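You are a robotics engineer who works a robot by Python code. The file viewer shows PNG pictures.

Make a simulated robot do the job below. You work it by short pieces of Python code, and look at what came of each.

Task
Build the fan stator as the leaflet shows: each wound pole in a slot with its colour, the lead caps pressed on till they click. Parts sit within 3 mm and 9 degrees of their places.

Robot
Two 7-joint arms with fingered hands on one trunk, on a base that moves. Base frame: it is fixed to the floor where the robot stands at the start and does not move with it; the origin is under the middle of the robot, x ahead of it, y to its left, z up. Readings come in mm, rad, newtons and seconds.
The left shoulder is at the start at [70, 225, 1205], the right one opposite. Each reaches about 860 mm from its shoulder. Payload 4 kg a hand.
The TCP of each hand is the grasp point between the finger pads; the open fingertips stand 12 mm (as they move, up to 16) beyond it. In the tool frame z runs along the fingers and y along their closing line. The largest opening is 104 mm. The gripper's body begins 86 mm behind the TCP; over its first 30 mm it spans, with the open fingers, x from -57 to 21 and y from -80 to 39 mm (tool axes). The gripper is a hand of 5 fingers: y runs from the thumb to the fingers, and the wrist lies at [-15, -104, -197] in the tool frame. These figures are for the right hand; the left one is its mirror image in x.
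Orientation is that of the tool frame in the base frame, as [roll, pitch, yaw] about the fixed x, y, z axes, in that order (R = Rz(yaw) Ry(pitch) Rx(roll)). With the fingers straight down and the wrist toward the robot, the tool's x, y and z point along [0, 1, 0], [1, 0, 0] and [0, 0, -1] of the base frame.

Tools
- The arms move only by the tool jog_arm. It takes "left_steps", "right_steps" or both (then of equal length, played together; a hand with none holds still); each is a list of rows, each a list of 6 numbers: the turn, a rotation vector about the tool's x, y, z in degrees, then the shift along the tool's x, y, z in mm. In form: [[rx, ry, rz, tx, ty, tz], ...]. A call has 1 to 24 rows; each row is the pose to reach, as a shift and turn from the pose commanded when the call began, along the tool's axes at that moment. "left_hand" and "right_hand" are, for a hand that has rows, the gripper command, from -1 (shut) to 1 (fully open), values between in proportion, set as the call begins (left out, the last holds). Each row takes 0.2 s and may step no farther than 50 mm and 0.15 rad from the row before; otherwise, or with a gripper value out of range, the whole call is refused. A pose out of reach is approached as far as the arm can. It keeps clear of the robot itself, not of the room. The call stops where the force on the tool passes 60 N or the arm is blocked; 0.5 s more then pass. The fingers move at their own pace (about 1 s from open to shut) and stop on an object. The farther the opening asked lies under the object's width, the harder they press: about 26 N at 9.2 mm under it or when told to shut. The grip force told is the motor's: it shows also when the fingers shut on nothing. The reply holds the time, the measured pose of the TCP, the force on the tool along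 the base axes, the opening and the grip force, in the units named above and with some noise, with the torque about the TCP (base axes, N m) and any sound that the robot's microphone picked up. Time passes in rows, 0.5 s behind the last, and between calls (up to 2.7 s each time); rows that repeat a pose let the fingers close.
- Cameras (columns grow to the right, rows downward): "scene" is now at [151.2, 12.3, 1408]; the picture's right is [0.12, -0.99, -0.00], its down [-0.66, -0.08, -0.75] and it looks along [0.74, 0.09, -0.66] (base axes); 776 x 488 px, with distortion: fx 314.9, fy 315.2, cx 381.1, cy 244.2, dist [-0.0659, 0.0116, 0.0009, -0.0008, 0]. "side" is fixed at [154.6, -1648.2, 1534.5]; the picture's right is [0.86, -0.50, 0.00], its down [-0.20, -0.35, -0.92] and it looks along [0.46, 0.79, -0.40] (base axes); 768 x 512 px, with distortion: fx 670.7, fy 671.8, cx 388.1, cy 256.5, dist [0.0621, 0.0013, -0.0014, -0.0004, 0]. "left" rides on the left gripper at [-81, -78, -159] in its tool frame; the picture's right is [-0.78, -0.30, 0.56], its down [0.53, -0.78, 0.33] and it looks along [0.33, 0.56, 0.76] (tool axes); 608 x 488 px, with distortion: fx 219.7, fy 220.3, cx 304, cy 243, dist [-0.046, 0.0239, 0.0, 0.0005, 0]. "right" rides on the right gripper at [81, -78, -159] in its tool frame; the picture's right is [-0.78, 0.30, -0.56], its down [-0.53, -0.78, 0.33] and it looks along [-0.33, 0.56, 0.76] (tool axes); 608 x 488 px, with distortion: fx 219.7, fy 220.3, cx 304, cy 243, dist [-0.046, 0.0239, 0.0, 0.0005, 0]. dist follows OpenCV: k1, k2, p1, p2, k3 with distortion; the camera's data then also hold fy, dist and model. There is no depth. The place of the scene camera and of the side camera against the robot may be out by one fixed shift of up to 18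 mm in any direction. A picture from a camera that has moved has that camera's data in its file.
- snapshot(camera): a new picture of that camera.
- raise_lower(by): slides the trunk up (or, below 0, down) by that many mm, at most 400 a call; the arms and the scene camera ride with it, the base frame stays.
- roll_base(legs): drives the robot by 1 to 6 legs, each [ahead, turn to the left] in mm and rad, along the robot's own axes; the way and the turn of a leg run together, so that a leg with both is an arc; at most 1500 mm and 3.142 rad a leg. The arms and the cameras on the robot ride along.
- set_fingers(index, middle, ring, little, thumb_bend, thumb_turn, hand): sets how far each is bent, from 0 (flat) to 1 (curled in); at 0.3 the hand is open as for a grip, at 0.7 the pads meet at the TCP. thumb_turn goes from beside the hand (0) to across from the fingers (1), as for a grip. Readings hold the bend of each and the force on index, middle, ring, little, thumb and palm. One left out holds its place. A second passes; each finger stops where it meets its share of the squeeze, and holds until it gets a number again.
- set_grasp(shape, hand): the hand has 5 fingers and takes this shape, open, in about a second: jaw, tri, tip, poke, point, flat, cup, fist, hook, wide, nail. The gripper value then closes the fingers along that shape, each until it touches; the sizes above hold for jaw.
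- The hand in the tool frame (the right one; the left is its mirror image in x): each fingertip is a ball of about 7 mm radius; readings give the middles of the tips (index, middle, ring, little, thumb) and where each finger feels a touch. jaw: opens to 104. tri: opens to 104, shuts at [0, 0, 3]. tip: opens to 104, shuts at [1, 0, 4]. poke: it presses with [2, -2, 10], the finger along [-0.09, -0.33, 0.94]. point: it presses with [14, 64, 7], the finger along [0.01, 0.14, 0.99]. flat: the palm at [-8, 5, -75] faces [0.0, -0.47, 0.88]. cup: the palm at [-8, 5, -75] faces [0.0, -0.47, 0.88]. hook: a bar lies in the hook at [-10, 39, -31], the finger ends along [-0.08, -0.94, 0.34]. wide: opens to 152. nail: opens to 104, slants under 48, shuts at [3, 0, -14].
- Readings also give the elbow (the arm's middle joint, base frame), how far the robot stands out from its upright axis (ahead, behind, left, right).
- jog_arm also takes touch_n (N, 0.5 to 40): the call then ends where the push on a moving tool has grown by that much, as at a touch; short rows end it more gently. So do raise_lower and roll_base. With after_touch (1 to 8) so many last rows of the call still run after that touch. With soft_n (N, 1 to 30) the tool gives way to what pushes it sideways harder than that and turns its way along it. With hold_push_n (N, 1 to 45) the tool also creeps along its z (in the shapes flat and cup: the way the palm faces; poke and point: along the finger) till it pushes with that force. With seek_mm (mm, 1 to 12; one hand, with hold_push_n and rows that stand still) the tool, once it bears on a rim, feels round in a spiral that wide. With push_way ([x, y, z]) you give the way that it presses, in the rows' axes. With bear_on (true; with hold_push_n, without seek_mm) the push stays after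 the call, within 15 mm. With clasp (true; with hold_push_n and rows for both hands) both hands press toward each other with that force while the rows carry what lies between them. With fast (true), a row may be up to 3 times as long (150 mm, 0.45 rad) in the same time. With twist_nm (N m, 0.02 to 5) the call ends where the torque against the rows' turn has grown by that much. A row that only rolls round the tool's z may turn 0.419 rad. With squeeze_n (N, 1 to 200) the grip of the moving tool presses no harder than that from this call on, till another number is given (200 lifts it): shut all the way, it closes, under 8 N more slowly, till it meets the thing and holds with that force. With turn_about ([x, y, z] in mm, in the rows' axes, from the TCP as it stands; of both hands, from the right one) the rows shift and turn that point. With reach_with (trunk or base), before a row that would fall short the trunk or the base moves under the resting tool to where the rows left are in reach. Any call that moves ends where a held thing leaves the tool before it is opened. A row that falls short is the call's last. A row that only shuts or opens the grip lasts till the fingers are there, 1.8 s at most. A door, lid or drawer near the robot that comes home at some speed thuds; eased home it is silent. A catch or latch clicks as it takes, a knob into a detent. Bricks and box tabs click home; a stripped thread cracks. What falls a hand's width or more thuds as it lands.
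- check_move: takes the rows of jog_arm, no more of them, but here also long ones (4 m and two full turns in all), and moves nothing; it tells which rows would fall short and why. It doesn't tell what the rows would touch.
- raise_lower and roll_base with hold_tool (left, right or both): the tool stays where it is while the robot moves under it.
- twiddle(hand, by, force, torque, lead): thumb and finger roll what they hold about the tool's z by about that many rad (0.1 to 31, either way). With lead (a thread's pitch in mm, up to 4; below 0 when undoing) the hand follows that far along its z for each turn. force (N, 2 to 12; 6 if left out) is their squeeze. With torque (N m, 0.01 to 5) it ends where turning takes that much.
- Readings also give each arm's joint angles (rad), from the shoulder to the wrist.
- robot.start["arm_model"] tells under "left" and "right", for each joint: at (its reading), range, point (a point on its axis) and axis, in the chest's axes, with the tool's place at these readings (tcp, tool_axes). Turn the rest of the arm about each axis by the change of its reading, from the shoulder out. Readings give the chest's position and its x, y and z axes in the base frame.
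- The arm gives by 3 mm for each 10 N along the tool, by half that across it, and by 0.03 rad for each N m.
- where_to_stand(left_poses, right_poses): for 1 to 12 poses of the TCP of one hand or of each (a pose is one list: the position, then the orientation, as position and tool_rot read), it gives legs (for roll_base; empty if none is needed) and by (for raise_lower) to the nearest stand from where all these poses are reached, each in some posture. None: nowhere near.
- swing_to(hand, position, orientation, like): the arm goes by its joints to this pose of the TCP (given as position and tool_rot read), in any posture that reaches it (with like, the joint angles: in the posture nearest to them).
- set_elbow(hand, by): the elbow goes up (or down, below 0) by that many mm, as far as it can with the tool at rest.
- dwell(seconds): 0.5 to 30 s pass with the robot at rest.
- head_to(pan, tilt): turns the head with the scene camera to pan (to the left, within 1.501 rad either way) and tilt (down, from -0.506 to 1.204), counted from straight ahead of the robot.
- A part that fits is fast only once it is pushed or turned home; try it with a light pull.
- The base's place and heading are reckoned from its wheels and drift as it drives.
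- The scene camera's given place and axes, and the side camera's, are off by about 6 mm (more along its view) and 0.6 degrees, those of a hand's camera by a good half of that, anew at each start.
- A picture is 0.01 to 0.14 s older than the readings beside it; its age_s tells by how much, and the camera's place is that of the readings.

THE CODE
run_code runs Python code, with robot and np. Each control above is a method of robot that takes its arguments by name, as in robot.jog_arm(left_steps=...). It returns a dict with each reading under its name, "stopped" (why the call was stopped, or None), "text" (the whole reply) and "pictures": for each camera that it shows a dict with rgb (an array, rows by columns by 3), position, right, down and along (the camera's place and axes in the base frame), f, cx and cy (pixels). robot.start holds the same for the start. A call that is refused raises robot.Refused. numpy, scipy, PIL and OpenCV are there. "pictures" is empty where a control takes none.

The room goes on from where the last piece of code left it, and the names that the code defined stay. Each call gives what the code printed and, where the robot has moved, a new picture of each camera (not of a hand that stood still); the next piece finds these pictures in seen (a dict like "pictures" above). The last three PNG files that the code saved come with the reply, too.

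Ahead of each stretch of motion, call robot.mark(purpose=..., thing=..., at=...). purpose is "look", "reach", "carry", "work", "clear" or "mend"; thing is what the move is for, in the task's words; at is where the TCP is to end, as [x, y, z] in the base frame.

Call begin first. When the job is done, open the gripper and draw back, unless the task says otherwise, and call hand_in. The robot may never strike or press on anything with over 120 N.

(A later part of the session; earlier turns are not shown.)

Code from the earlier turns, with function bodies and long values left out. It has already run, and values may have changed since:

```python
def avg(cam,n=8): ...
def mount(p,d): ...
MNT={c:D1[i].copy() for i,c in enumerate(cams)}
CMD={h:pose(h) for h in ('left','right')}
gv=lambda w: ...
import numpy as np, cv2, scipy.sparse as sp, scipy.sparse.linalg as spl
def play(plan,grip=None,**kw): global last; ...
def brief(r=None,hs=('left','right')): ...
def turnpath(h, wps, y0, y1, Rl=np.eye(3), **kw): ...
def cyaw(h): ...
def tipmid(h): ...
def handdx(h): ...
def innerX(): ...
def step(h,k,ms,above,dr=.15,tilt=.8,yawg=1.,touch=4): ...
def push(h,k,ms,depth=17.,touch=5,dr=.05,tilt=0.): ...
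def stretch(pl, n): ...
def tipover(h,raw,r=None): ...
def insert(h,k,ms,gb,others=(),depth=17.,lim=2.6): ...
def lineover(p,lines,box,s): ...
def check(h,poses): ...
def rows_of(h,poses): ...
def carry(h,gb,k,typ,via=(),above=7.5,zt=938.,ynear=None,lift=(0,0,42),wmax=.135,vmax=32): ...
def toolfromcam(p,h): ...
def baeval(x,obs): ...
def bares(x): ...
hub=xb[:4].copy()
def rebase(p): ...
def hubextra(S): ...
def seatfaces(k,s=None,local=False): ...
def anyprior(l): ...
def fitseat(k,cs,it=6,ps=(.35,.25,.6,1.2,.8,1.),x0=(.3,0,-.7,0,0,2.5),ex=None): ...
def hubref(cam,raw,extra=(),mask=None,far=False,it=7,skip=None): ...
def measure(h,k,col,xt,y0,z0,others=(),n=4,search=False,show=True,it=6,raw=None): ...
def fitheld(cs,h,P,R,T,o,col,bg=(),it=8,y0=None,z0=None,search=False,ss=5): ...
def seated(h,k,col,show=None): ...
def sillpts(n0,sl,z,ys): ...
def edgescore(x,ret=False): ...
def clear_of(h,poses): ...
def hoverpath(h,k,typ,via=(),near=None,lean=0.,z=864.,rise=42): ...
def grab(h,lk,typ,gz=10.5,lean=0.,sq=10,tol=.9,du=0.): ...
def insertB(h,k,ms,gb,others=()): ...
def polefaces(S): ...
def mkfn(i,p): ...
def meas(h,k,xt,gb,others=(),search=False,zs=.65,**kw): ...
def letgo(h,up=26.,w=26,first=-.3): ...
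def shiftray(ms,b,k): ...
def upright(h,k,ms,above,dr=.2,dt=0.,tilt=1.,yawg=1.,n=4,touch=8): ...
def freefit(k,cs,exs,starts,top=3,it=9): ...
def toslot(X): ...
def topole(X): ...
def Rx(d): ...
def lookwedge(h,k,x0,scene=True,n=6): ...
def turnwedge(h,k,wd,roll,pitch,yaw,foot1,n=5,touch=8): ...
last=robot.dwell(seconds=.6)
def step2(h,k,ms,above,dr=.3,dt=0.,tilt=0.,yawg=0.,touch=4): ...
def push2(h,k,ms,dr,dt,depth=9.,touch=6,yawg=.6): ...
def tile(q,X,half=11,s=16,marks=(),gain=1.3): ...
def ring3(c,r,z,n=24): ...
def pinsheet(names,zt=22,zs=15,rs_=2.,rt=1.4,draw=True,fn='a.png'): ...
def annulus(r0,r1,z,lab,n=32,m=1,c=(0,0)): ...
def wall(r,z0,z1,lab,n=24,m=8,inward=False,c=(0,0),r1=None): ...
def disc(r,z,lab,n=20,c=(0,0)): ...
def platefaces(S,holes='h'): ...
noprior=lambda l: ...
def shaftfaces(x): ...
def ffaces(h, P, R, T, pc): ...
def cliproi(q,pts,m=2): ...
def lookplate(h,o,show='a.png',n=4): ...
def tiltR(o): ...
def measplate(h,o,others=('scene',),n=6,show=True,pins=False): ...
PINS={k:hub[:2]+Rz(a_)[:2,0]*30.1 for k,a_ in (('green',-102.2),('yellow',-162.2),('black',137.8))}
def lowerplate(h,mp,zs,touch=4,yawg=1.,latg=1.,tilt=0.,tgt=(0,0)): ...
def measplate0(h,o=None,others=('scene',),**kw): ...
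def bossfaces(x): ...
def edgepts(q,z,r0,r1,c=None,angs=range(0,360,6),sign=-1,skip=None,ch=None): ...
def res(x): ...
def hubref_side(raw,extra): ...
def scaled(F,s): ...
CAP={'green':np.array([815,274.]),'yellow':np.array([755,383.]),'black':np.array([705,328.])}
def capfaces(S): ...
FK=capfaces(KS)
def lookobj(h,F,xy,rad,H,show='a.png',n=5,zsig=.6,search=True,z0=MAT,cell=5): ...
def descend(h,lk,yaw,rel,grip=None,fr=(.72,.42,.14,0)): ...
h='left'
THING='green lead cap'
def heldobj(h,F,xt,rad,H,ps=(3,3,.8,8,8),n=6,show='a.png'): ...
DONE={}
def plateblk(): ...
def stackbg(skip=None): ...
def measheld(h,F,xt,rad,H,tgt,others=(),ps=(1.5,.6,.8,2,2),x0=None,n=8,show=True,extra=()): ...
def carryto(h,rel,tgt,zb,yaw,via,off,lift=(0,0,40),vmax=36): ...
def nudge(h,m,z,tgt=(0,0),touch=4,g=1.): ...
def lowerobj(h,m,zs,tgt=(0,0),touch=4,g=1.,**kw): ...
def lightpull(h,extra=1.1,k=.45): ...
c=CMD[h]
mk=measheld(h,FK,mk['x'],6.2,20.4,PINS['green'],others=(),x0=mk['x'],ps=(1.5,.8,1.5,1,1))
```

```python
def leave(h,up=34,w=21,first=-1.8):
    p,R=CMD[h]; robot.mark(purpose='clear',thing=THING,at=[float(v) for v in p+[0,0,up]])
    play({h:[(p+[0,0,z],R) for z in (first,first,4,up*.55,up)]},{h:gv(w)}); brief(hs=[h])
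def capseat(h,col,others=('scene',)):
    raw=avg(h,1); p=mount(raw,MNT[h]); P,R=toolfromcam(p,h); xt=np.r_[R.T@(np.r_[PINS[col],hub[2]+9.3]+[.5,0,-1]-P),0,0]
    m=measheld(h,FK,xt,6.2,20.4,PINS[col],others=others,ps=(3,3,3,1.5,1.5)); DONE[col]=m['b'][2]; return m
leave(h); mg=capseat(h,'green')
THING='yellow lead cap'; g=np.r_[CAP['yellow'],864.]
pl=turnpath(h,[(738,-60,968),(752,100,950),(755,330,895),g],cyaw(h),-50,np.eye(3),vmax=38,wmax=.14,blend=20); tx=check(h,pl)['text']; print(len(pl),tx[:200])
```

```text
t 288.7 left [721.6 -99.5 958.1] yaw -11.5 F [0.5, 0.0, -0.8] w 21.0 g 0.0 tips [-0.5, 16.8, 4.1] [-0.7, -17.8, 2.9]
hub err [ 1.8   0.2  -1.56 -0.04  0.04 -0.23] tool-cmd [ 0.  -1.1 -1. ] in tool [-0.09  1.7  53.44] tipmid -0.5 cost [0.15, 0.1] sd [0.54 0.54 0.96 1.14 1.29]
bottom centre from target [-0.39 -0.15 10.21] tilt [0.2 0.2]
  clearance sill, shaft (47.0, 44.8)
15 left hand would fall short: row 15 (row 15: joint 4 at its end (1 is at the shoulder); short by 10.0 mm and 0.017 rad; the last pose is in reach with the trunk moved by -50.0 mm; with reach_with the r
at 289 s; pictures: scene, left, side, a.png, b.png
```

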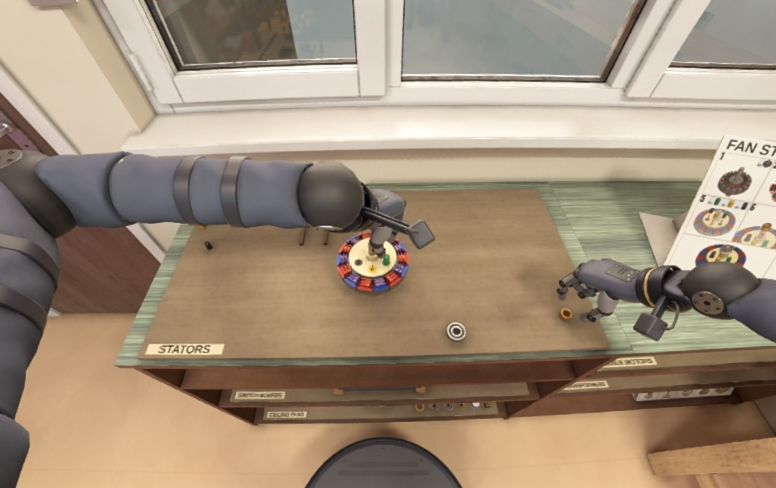

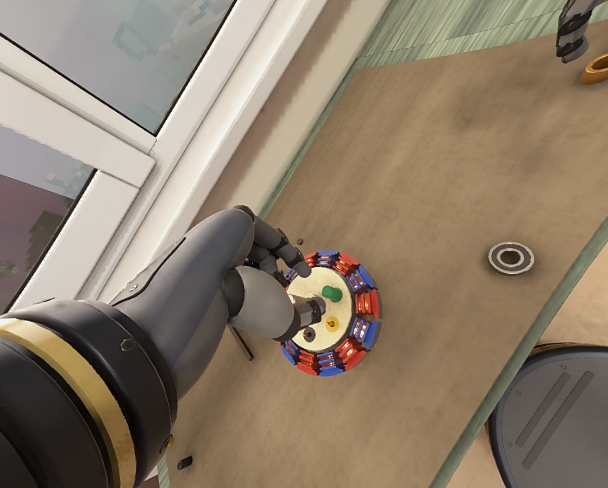

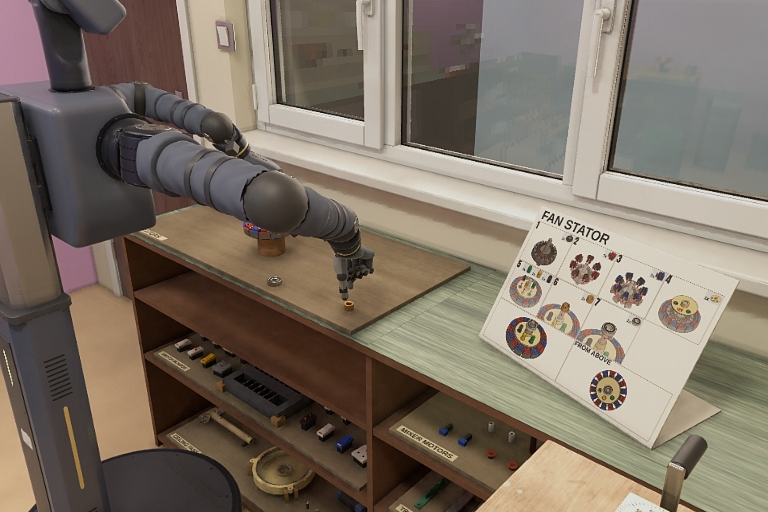

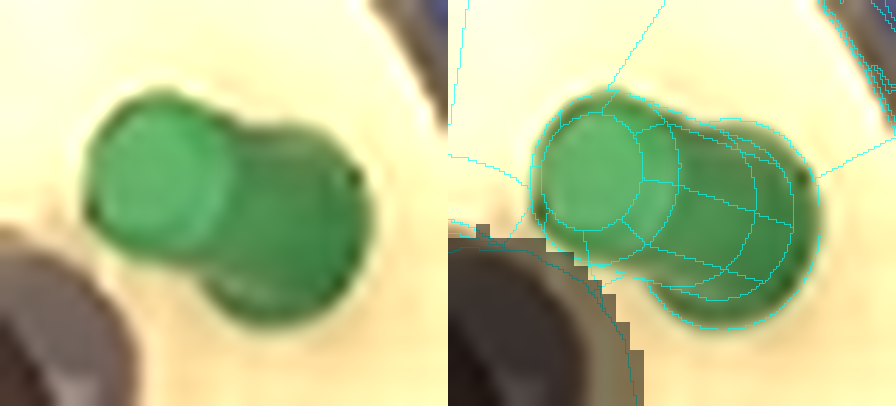

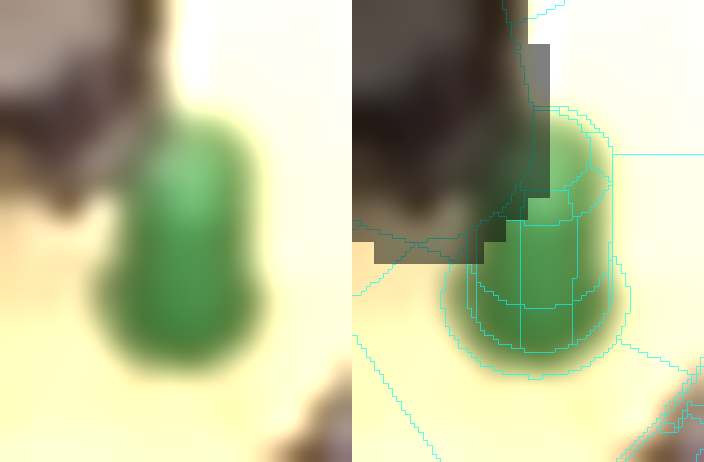

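```python
for yy in (-25,-15,-5,5):
    pl=turnpath(h,[(738,-60,968),(752,100,950),(755,330,895),g],cyaw(h),yy,np.eye(3),vmax=38,wmax=.14,blend=20); tx=check(h,pl+[(g-[0,0,38],pl[-1][1])])['text']; print(yy,len(pl),tx[:80])
    if tx.startswith('every'): break
if tx.startswith('every'):
    robot.mark(purpose='reach',thing=THING,at=[float(v) for v in g-[0,0,34]])
    play({h:pl},{h:gv(26)}); brief(hs=[h]); lk=lookobj(h,FK,CAP['yellow'],6.2,20.4,show='b.png')
    if lk['cost']<.2:
        descend(h,lk,yy,(-.3,.3,14+3.5),fr=(.72,.42,.14,0)); lk=lookobj(h,FK,lk['o'],6.2,20.4)
```

```text
clearance sill, shaft (49.7, 44.8)
-25 15 every row is in reach
left fingertips at the last pose, as now bent (base frame)
t 292.2 left [753.7 381.4 869.1] yaw -24.5 F [-0.2, 1.0, -0.9] w 26.3 g 0.0 tips [-0.3, 19.7, 4.5] [0.1, -21.3, 3.3]
at [752.79 380.48 812.36] sd [0.37 0.26 0.57] cost 0.048 tool [751.2 381.3 866.5] in tool [-0.31  1.45 54.16]
t 293.4 left [755.4 380.  832.6] yaw -24.3 F [0.5, 0.3, -0.2] w 26.3 g 0.1 tips [-0.3, 19.7, 4.5] [0.1, -21.3, 3.3]
at [752.93 380.12 812.26] sd [0.42 0.21 0.55] cost 0.061 tool [752.6 380.4 828.6] in tool [-0.19  0.27 16.37]
at 293 s; pictures: scene, left, side, b.png, a.png
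```

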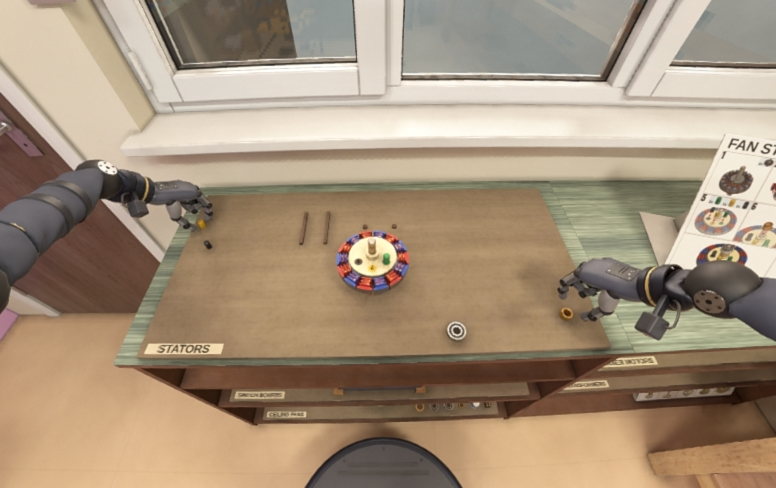

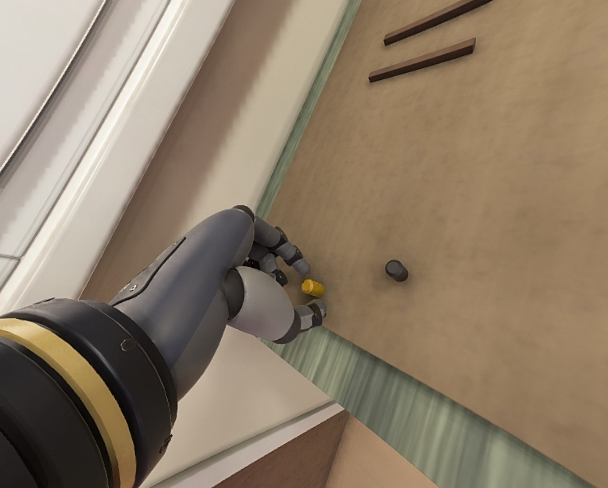

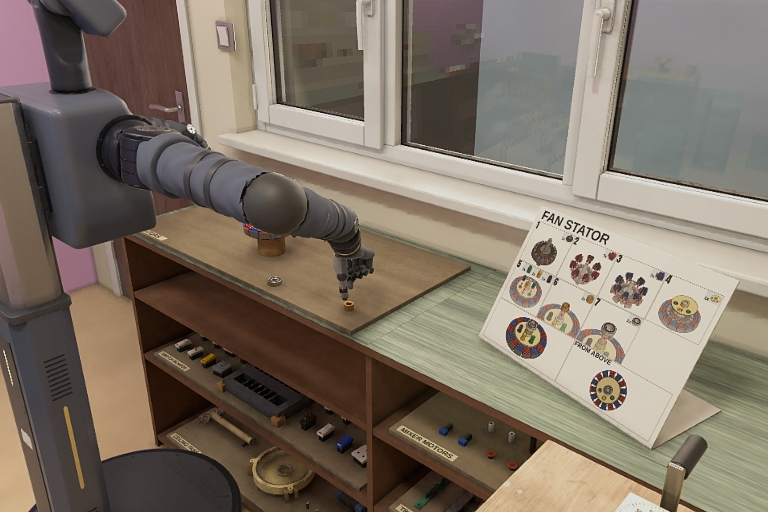

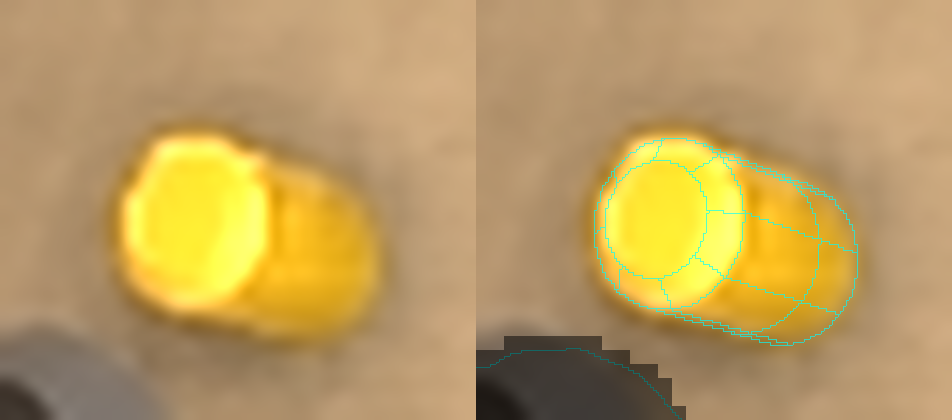

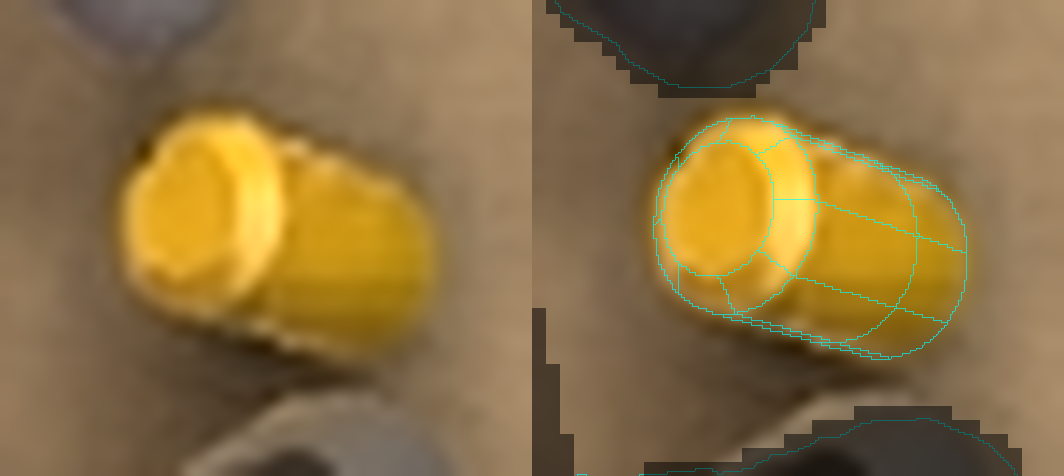

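```python
c=CMD[h]; play({h:[c,c]},{h:-1},squeeze_n=10); brief(hs=[h]); print(last['left_finger forces'],last.get('left_touch'))
xk=heldobj(h,FK,np.r_[lk['rel'],0,0],6.2,20.4,ps=(3,3,.6,2,2),show=None); xk0=np.r_[xk[:3],0,0]
if carryto(h,xk[:3],PINS['yellow'],21.7+7.5,-80,[(730,240,918),(697,20,952)],off=(1,0,-1.5),lift=(0,0,45)):
    mk=measheld(h,FK,xk0,6.2,20.4,PINS['yellow'],others=('scene',))
```

```text
t 295.1 left [755.3 380.1 832.5] yaw -24.3 F [-0.2, 0.0, 0.3] w 8.5 g 9.6 tips [-0.2, 10.8, 4.0] [0.1, -10.1, 3.0]
[9.4, 0.1, 0.0, 0.0, 9.4, 0.0] [[-0.4, 6.3, 4.2], None, None, None, [-1.4, -4.9, 3.0]]
in tool [ 0.51  0.92 16.35  0.55  0.33] sd [0.61 0.68 0.58 1.57 1.77] cost 0.041 tipmid 0.35000000000000053
  clearance sill, shaft (49.7, 27.0)
16 rows
t 298.8 left [700.6 -80.7 940.7] yaw -79.2 F [0.0, 0.2, 0.1] w 8.5 g 10.0 tips [-0.2, 10.8, 4.0] [0.1, -10.1, 3.0]
[9.2, 0.1, 0.0, 0.0, 9.2, 0.0] [[-0.5, 6.1, 3.8], None, None, None, [-0.7, -4.3, 2.7]]
hub err [ 0.28 -0.12 -1.41 -0.01 -0.03 -0.18] tool-cmd [ 1.5 -0.6 -1.8] in tool [ 0.6   0.7  16.53] tipmid 0.4 cost [0.12, 0.09] sd [0.39 0.4  0.59 1.32 1.26]
bottom centre from target [ 0.66 -0.2  28.74] tilt [1.4 0.5]
at 299 s; pictures: scene, left, side, a.png, b.png
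```

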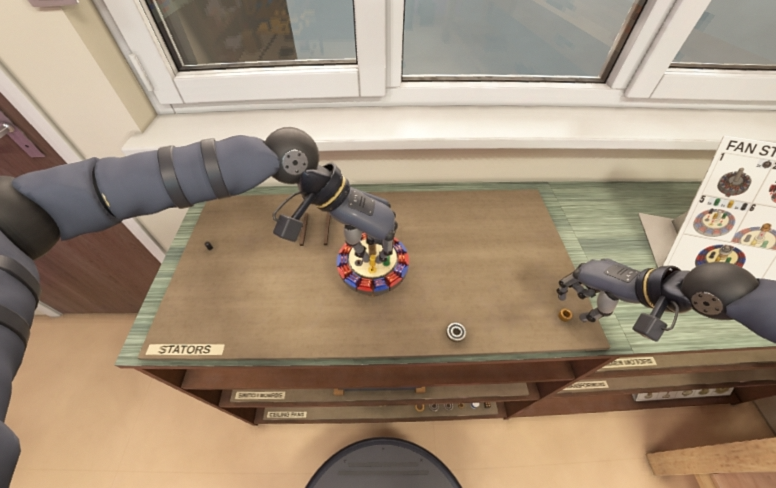

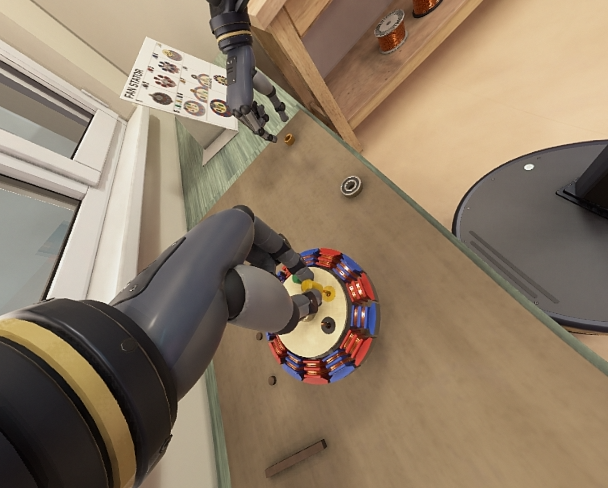

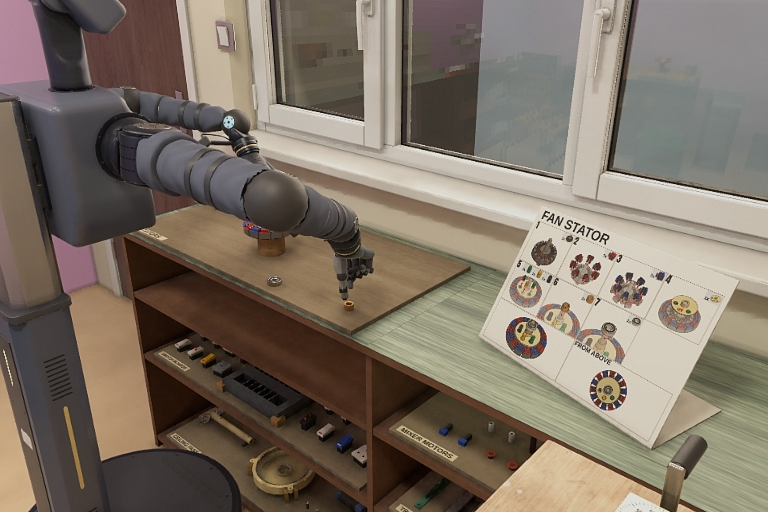

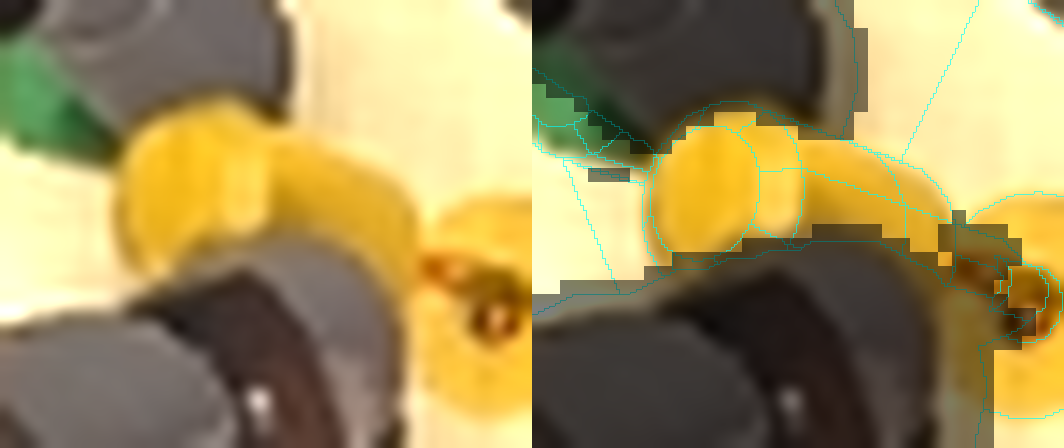

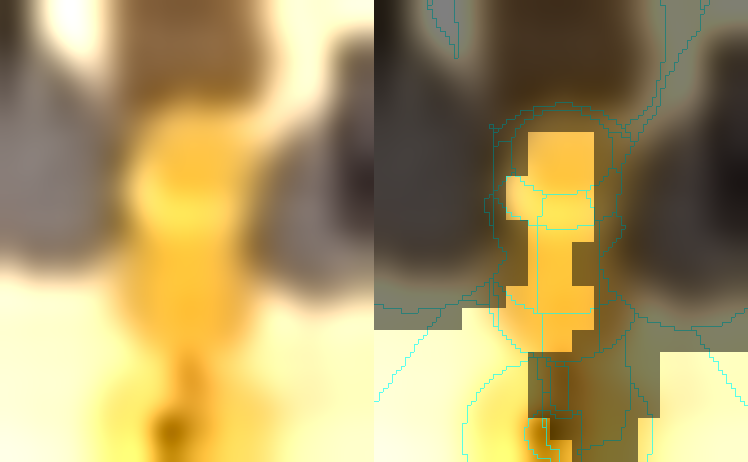

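```python
robot.mark(purpose='work',thing=THING,at=[float(v) for v in CMD[h][0]-[0,0,19.5]])
lowerobj(h,mk,np.r_[26.5,24.5,np.arange(23,7,-1.4)],g=.85,touch=4.5)
mk=measheld(h,FK,mk['x'],6.2,20.4,PINS['yellow'],others=('scene',),x0=xk0,ps=(1.5,.8,1.2,5,6))
```

```text
t 302.3 left [700.3 -81.1 925. ] yaw -79.1 F [0.2, 0.0, 2.2] w 7.2 g 10.5 tips [-1.0, 9.6, 4.2] [0.1, -10.1, 3.0]
STOPPED: stopped in row 14 (left hand): the force on the tool changed by as much as was asked; the commanded pose now lies on the row's line, as far along as t
[9.3, 0.0, 0.1, 0.0, 9.2, 0.0] [[-1.3, 5.7, 4.4], None, None, None, [-1.3, -6.2, 2.2]] commanded height 13.0
hub err [ 0.35  0.16 -2.54 -0.01 -0.08 -0.13] tool-cmd [ 1.2 -0.4 -3.8] in tool [ 0.44  0.86 16.36] tipmid -0.2 cost [0.14, 0.14] sd [0.7  0.61 0.91 2.09 2.29]
bottom centre from target [-0.31  0.01 11.15] tilt [0.8 0.4]
at 302 s; pictures: scene, left, side, a.png, b.png
```

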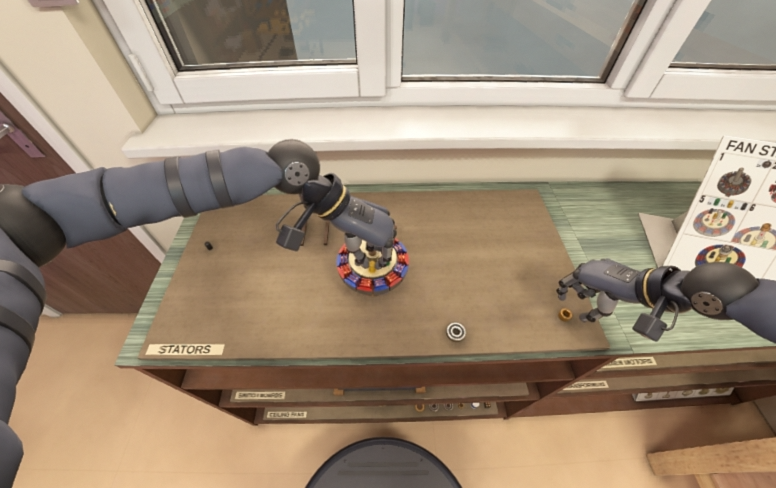

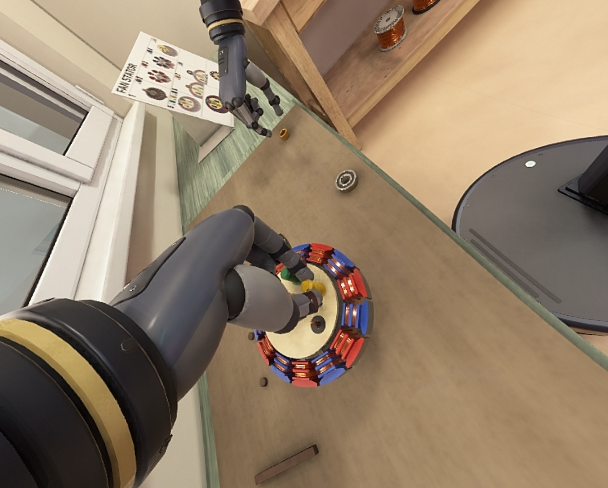

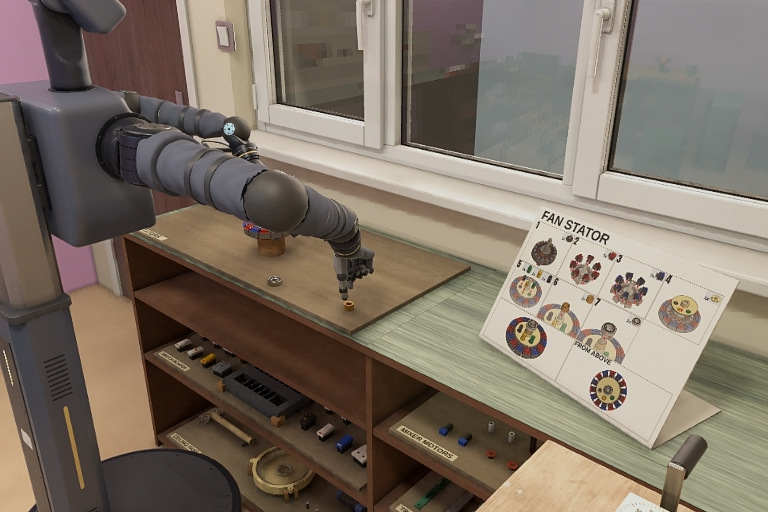

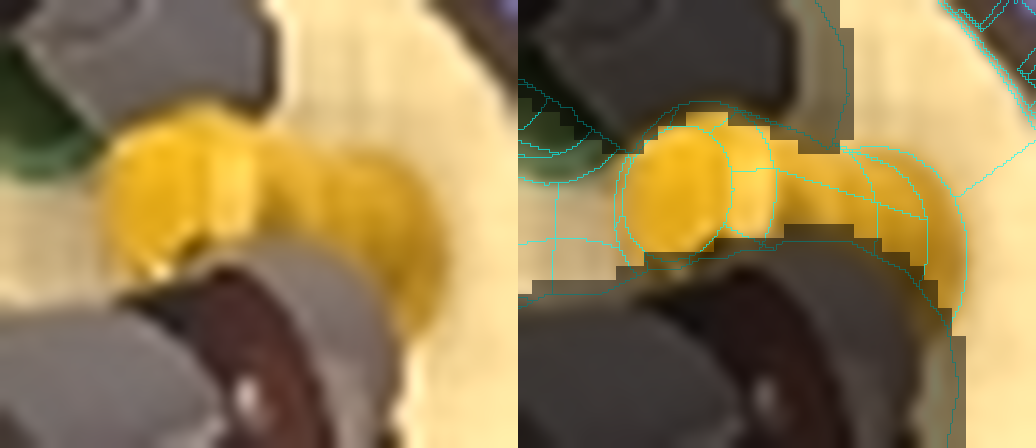

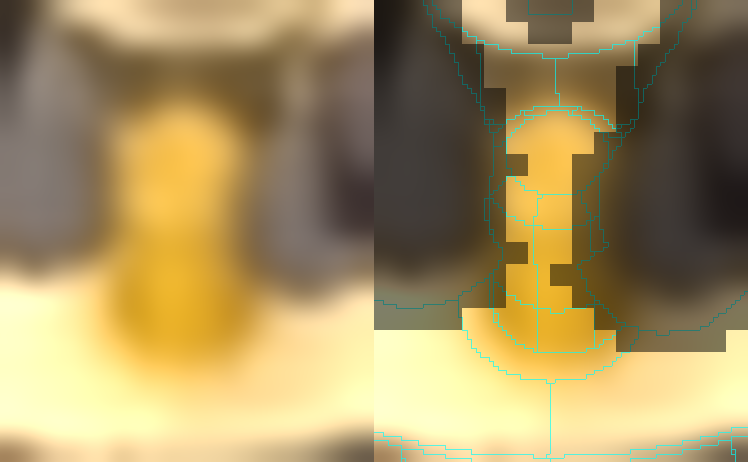

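```python
def pressclick(h):
    c=CMD[h]; play({h:[(c[0]-[0,0,z],c[1]) for z in np.r_[1.3,2.6,3.9,5.2,6.4,7.4,8.2,9.]]},touch_n=11,squeeze_n=13); brief(hs=[h]); return 'heard' in last['text']
def pullcheck(h):
    c=CMD[h]; z0=max(last[h+'_contact_force'][2],0)*.7+2.1
    play({h:[(c[0]+[0,0,z],c[1]) for z in (z0*.5,z0*.85,z0,z0,z0)]}); brief(hs=[h]); return last[h+'_contact_force'][2]
if pressclick(h):
    fz=pullcheck(h); mk=measheld(h,FK,mk['x'],6.2,20.4,PINS['yellow'],others=('scene',),x0=mk['x'],ps=(1.5,.8,1.5,1.5,1.5))
```

```text
t 304.6 left [700.1 -81.1 922.5] yaw -79.2 F [-0.7, -0.8, 4.2] w 7.2 g 13.2 tips [-1.0, 9.6, 4.2] [0.1, -10.1, 3.0]
STOPPED: stopped in row 8 (left hand): the force on the tool changed by as much as was asked; the commanded pose now lies on the row's line, as far along as th
  > heard: snap
t 305.6 left [699.7 -82.4 922.3] yaw -79.2 F [-0.8, -2.9, -4.2] w 6.5 g 12.9 tips [-1.0, 9.6, 4.2] [0.1, -10.1, 3.0]
hub err [-1.58 -0.9  -1.13 -0.   -0.04 -0.27] tool-cmd [ 0.8 -0.3 -6.5] in tool [ 0.63  0.86 16.67] tipmid -0.2 cost [0.13, 0.15] sd [0.58 0.52 0.91 1.28 1.3 ]
bottom centre from target [-0.62  0.1  10.68] tilt [0.8 0.4]
at 306 s; pictures: scene, side, a.png, b.png
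```

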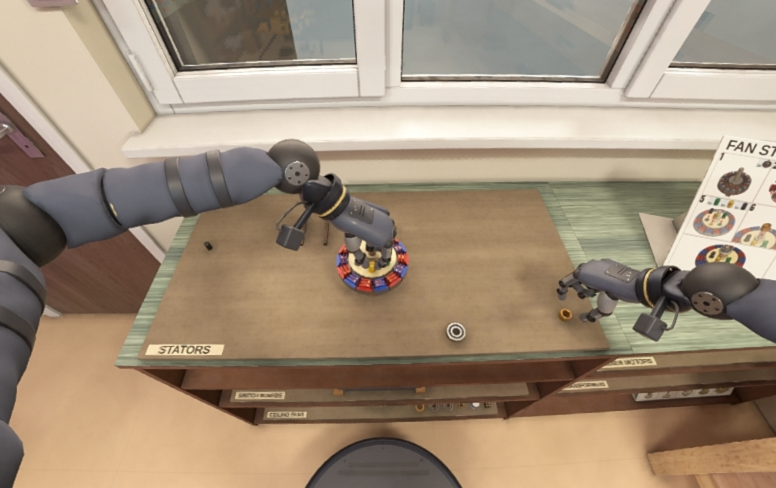

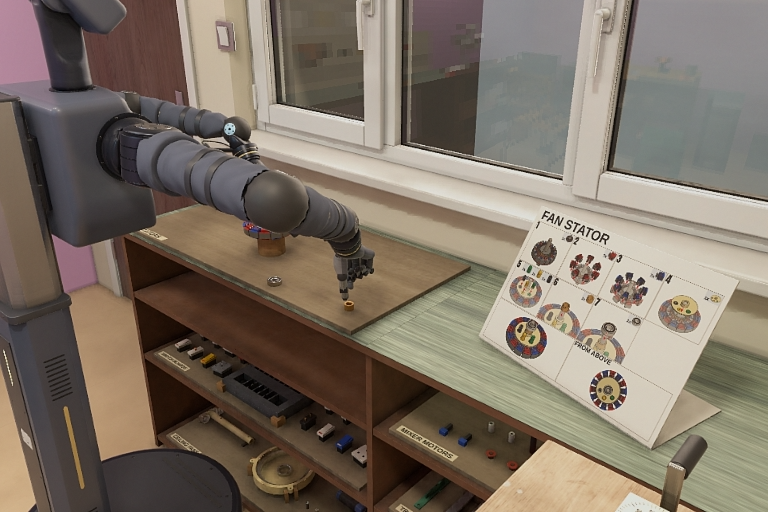

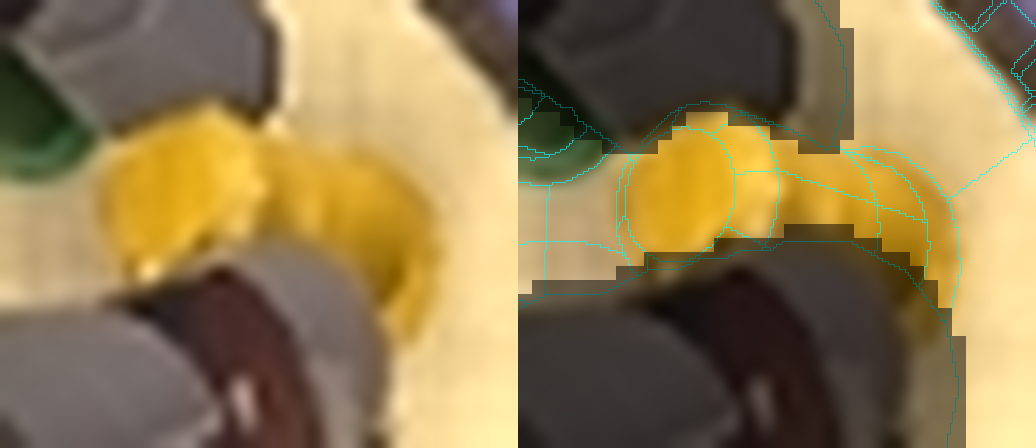

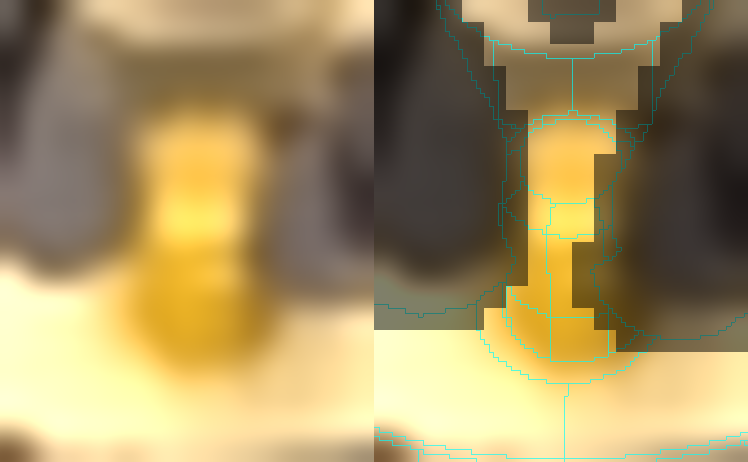

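```python
leave(h,w=17,first=-2.6); my=capseat(h,'yellow')
THING='black lead cap'; g=np.r_[CAP['black']+[-1,.5],864.]; yy=5
pl=turnpath(h,[(696,-40,966),(696,90,948),(702,280,895),g],cyaw(h),yy,np.eye(3),vmax=38,wmax=.14,blend=20); tx=check(h,pl+[(g-[0,0,38],pl[-1][1])])['text']; print(yy,len(pl),tx[:80])
if tx.startswith('every'):
    robot.mark(purpose='reach',thing=THING,at=[float(v) for v in g-[0,0,34]])
    play({h:pl},{h:gv(26)}); brief(hs=[h]); lk=lookobj(h,FK,g,6.2,20.4,show=None)
    if lk['cost']<.2:
        descend(h,lk,yy,(-.3,.3,14+3.5),fr=(.72,.42,.14,0)); lk=lookobj(h,FK,lk['o'],6.2,20.4,show='c.png')
```

```text
t 307.1 left [701.6 -81.2 958.4] yaw -79.2 F [-0.1, 0.0, -0.6] w 17.7 g 0.1 tips [-0.3, 14.9, 4.0] [-0.1, -15.9, 3.1]
hub err [ 0.22  1.13 -0.59  0.07  0.06 -0.15] tool-cmd [ 0.7  0.1 -4.2] in tool [ 0.73  2.41 53.94] tipmid -0.5 cost [0.21, 0.12] sd [0.5  0.43 0.79 1.2  1.26]
bottom centre from target [-0.16 -0.52  9.7 ] tilt [-0.6  0.1]
  clearance sill, shaft (130.4, 47.7)
5 13 every row is in reach
left fingertips at the last pose, as now bent (base frame)
t 310.2 left [703.3 325.  865. ] yaw 5.4 F [0.2, -0.1, -0.2] w 26.1 g 0.1 tips [-0.6, 20.6, 3.9] [0.1, -21.2, 3.6]
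at [704.4  325.53 812.32] sd [0.28 0.31 0.56] cost 0.029 tool [701.8 324.5 862.8] in tool [ 0.56  2.14 50.53]
t 311.4 left [705.5 328.  832.9] yaw 5.4 F [0.2, -0.2, -0.4] w 26.1 g 0.0 tips [-0.6, 20.6, 3.9] [0.1, -21.2, 3.6]
at [703.76 324.91 812.27] sd [0.3  0.33 0.56] cost 0.031 tool [703.9 327.3 830.1] in tool [-2.44 -0.59 17.82]
at 311 s; pictures: scene, left, side, a.png, b.png, c.png
```

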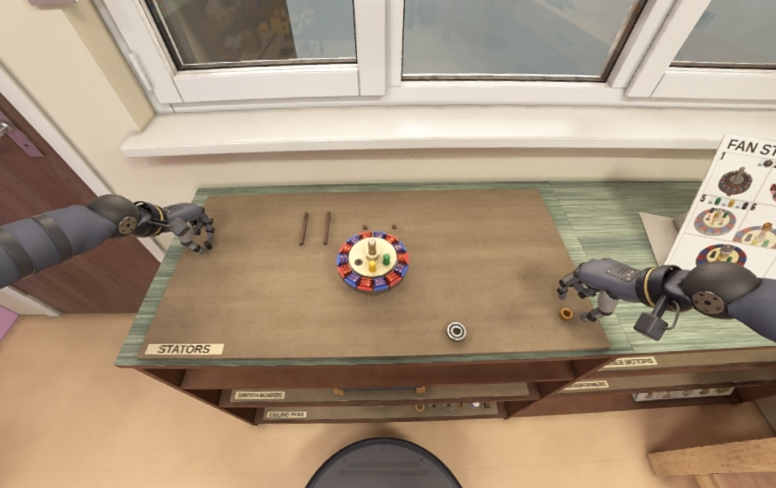

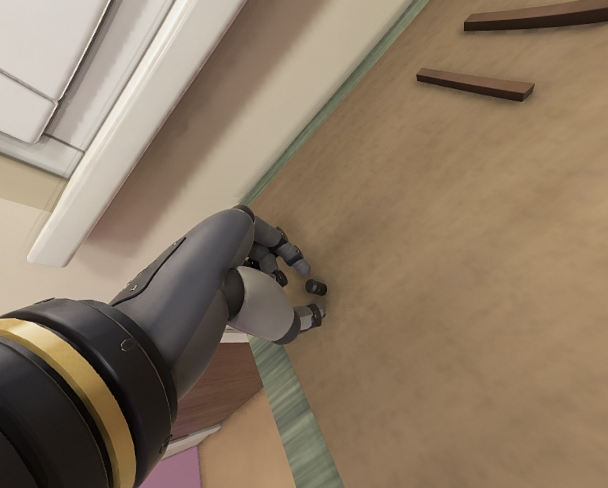

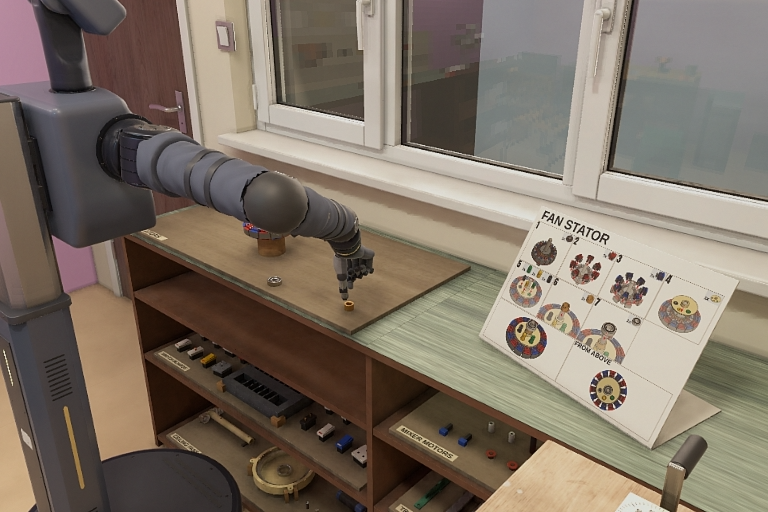

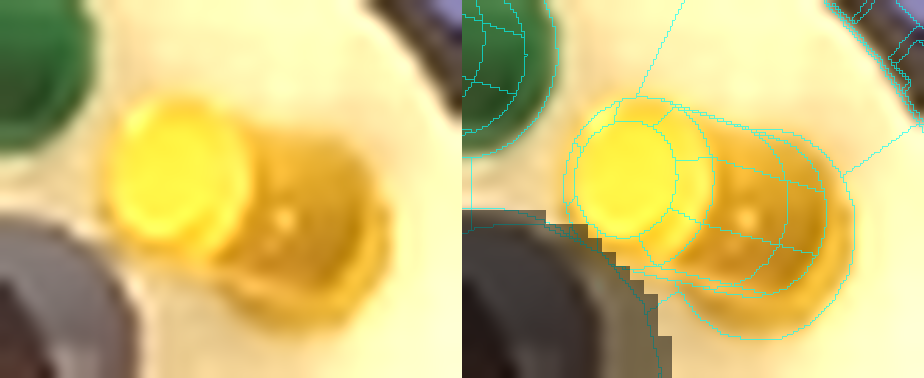

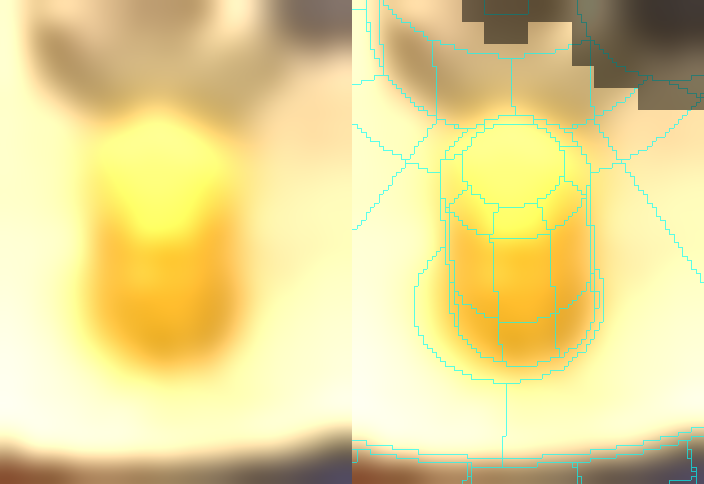

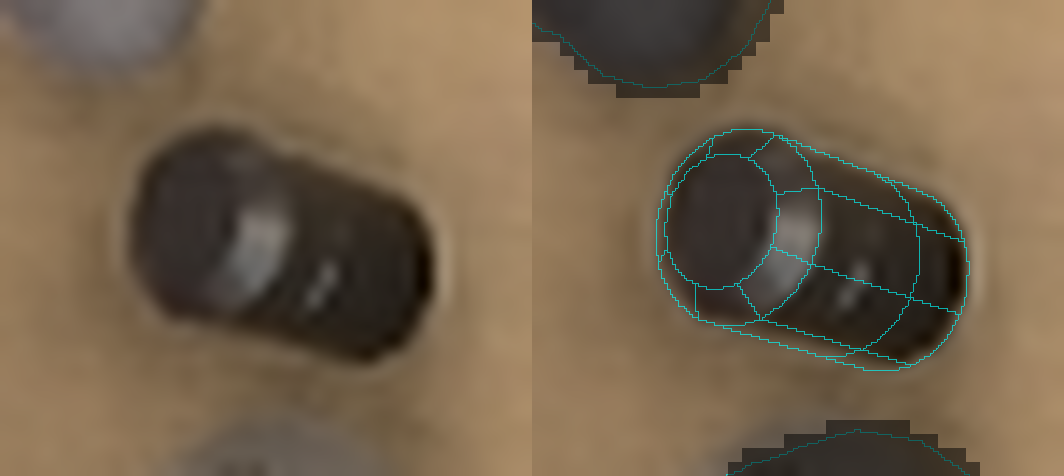

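```python
c=CMD[h]; e=lk['R']@((lk['rel']-[-.2,.3,16.9])*.8); play({h:[(c[0]+e,c[1])]}); lk=lookobj(h,FK,lk['o'],6.2,20.4,show='c.png')
if abs(lk['rel'][0]+.2)<1.5:
    c=CMD[h]; play({h:[c,c]},{h:-1},squeeze_n=10); brief(hs=[h]); print(last['left_finger forces'],last.get('left_touch'))
    xk=heldobj(h,FK,np.r_[lk['rel'],0,0],6.2,20.4,ps=(3,3,.6,2,2),show=None); xk0=np.r_[xk[:3],0,0]
    if carryto(h,xk[:3],PINS['black'],21.7+7.5,36,[(703,190,918),(703,20,950)],off=(1,0,-1.5),lift=(0,0,42)):
        mk=measheld(h,FK,xk0,6.2,20.4,PINS['black'],others=('scene',))
```

```text
at [703.97 324.85 812.31] sd [0.33 0.36 0.56] cost 0.030 tool [703.4 325.6 829.5] in tool [-0.88  0.35 17.16]
t 313.6 left [703.9 326.  832.5] yaw 5.3 F [0.4, -0.1, 1.0] w 9.5 g 10.7 tips [-0.5, 11.6, 3.9] [0.3, -11.3, 2.1]
[8.3, 0.0, 0.1, 0.0, 8.1, 0.0] [[-0.8, 6.6, 3.9], None, None, None, [-1.6, -6.2, 3.0]]
in tool [-1.45 -0.05 17.18 -0.74  0.14] sd [0.38 0.48 0.58 1.13 1.49] cost 0.033 tipmid 0.14999999999999947
  clearance sill, shaft (129.4, 37.4)
13 rows
t 316.7 left [707.  -51.3 940.5] yaw 36.7 F [0.6, -0.9, 0.5] w 9.3 g 5.1 tips [-0.5, 11.6, 3.9] [-0.3, -11.6, 2.8]
[3.9, 0.0, 0.0, 0.0, 3.9, 0.1] [[-1.7, 6.8, 4.3], None, None, None, [-2.2, -6.3, 4.1]]
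hub err [ 0.78  1.15 -0.61  0.05  0.19 -0.33] tool-cmd [ 0.5 -0.3 -2.2] in tool [-2.37  0.06 17.3 ] tipmid 0.0 cost [0.12, 0.33] sd [0.37 0.43 0.67 1.49 1.1 ]
bottom centre from target [ 0.35 -0.85 28.38] tilt [ 0.3 -0.2]
at 317 s; pictures: scene, left, side, c.png, a.png, b.png
```

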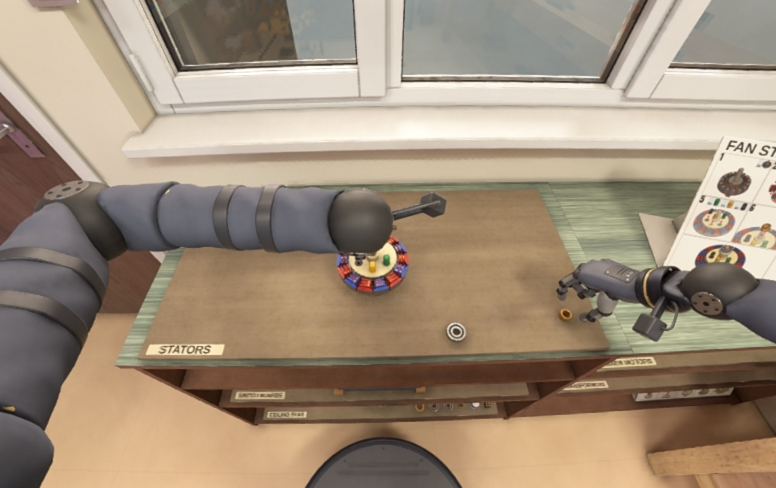

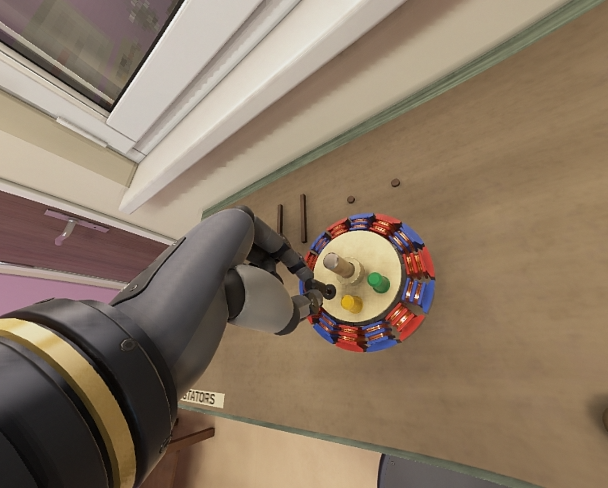

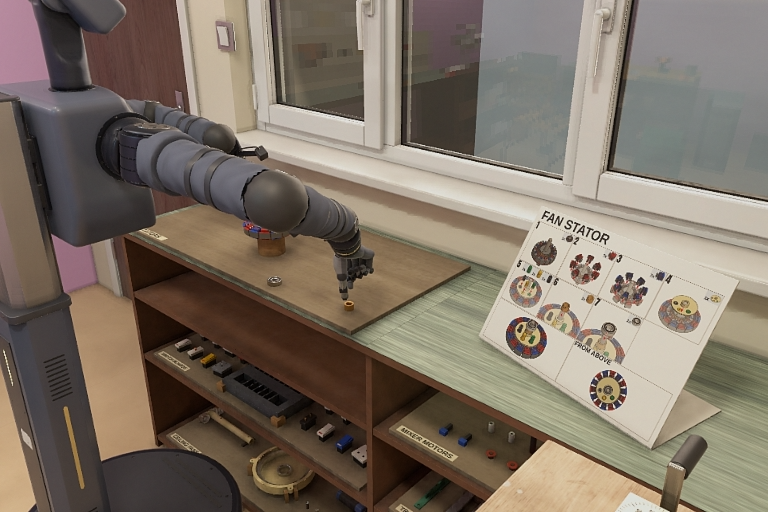

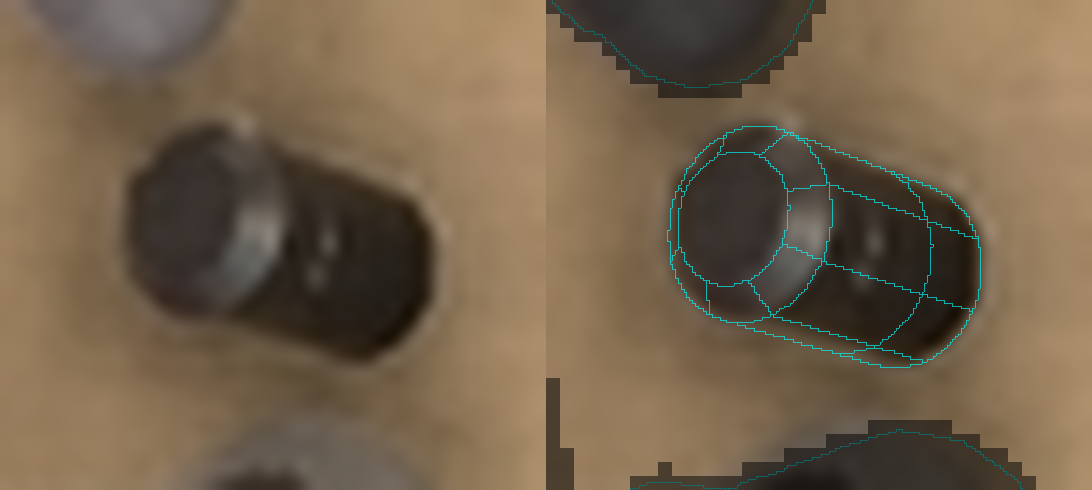

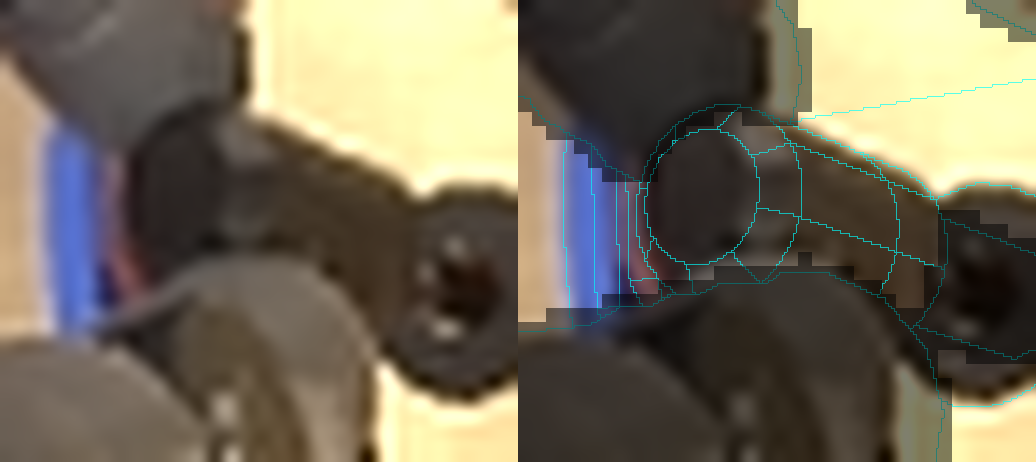

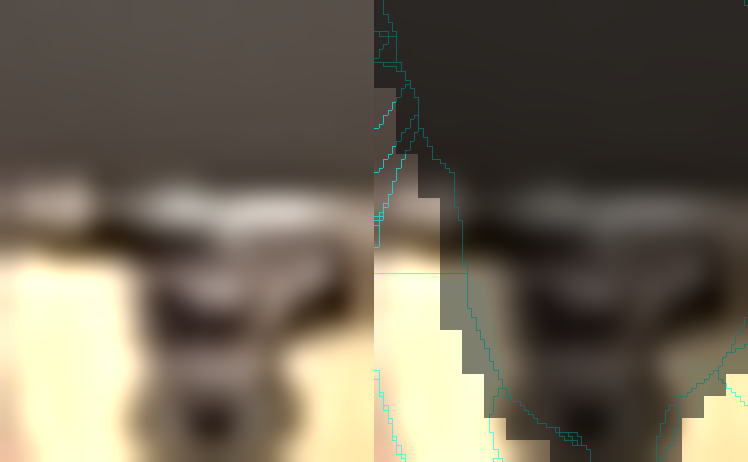

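```python
import inspect
print(h, THING)
print({k:(np.round(v,2) if isinstance(v,(np.ndarray,float)) else type(v)) for k,v in mk.items()})
brief(hs=['left','right'])
```

```text
left black lead cap
{'x': array([-2.37,  0.06, 17.3 ,  0.35, -0.24]), 'b': array([ 0.35, -0.85, 28.38]), 'P': array([704.91, -50.96, 938.99]), 'R': array([[-0.6 ,  0.8 ,  0.01],
       [ 0.8 ,  0.6 ,  0.  ],
       [-0.  ,  0.01, -1.  ]]), 'C': <class 'dict'>, 'cs': <class 'list'>}
t 316.7 left [707.  -51.3 940.5] yaw 36.7 F [0.6, -0.9, 0.5] w 9.3 g 5.1 tips [-0.5, 11.6, 3.9] [-0.3, -11.6, 2.8]
t 316.7 right [ 756.8 -459.6  859.2] yaw 47.7 F [0.2, 0.0, -0.8] w 33.1 g 0.0 tips [0.2, 25.5, 3.6] [-0.7, -26.0, 3.4]
at 317 s; pictures: none, as the robot has not moved
```

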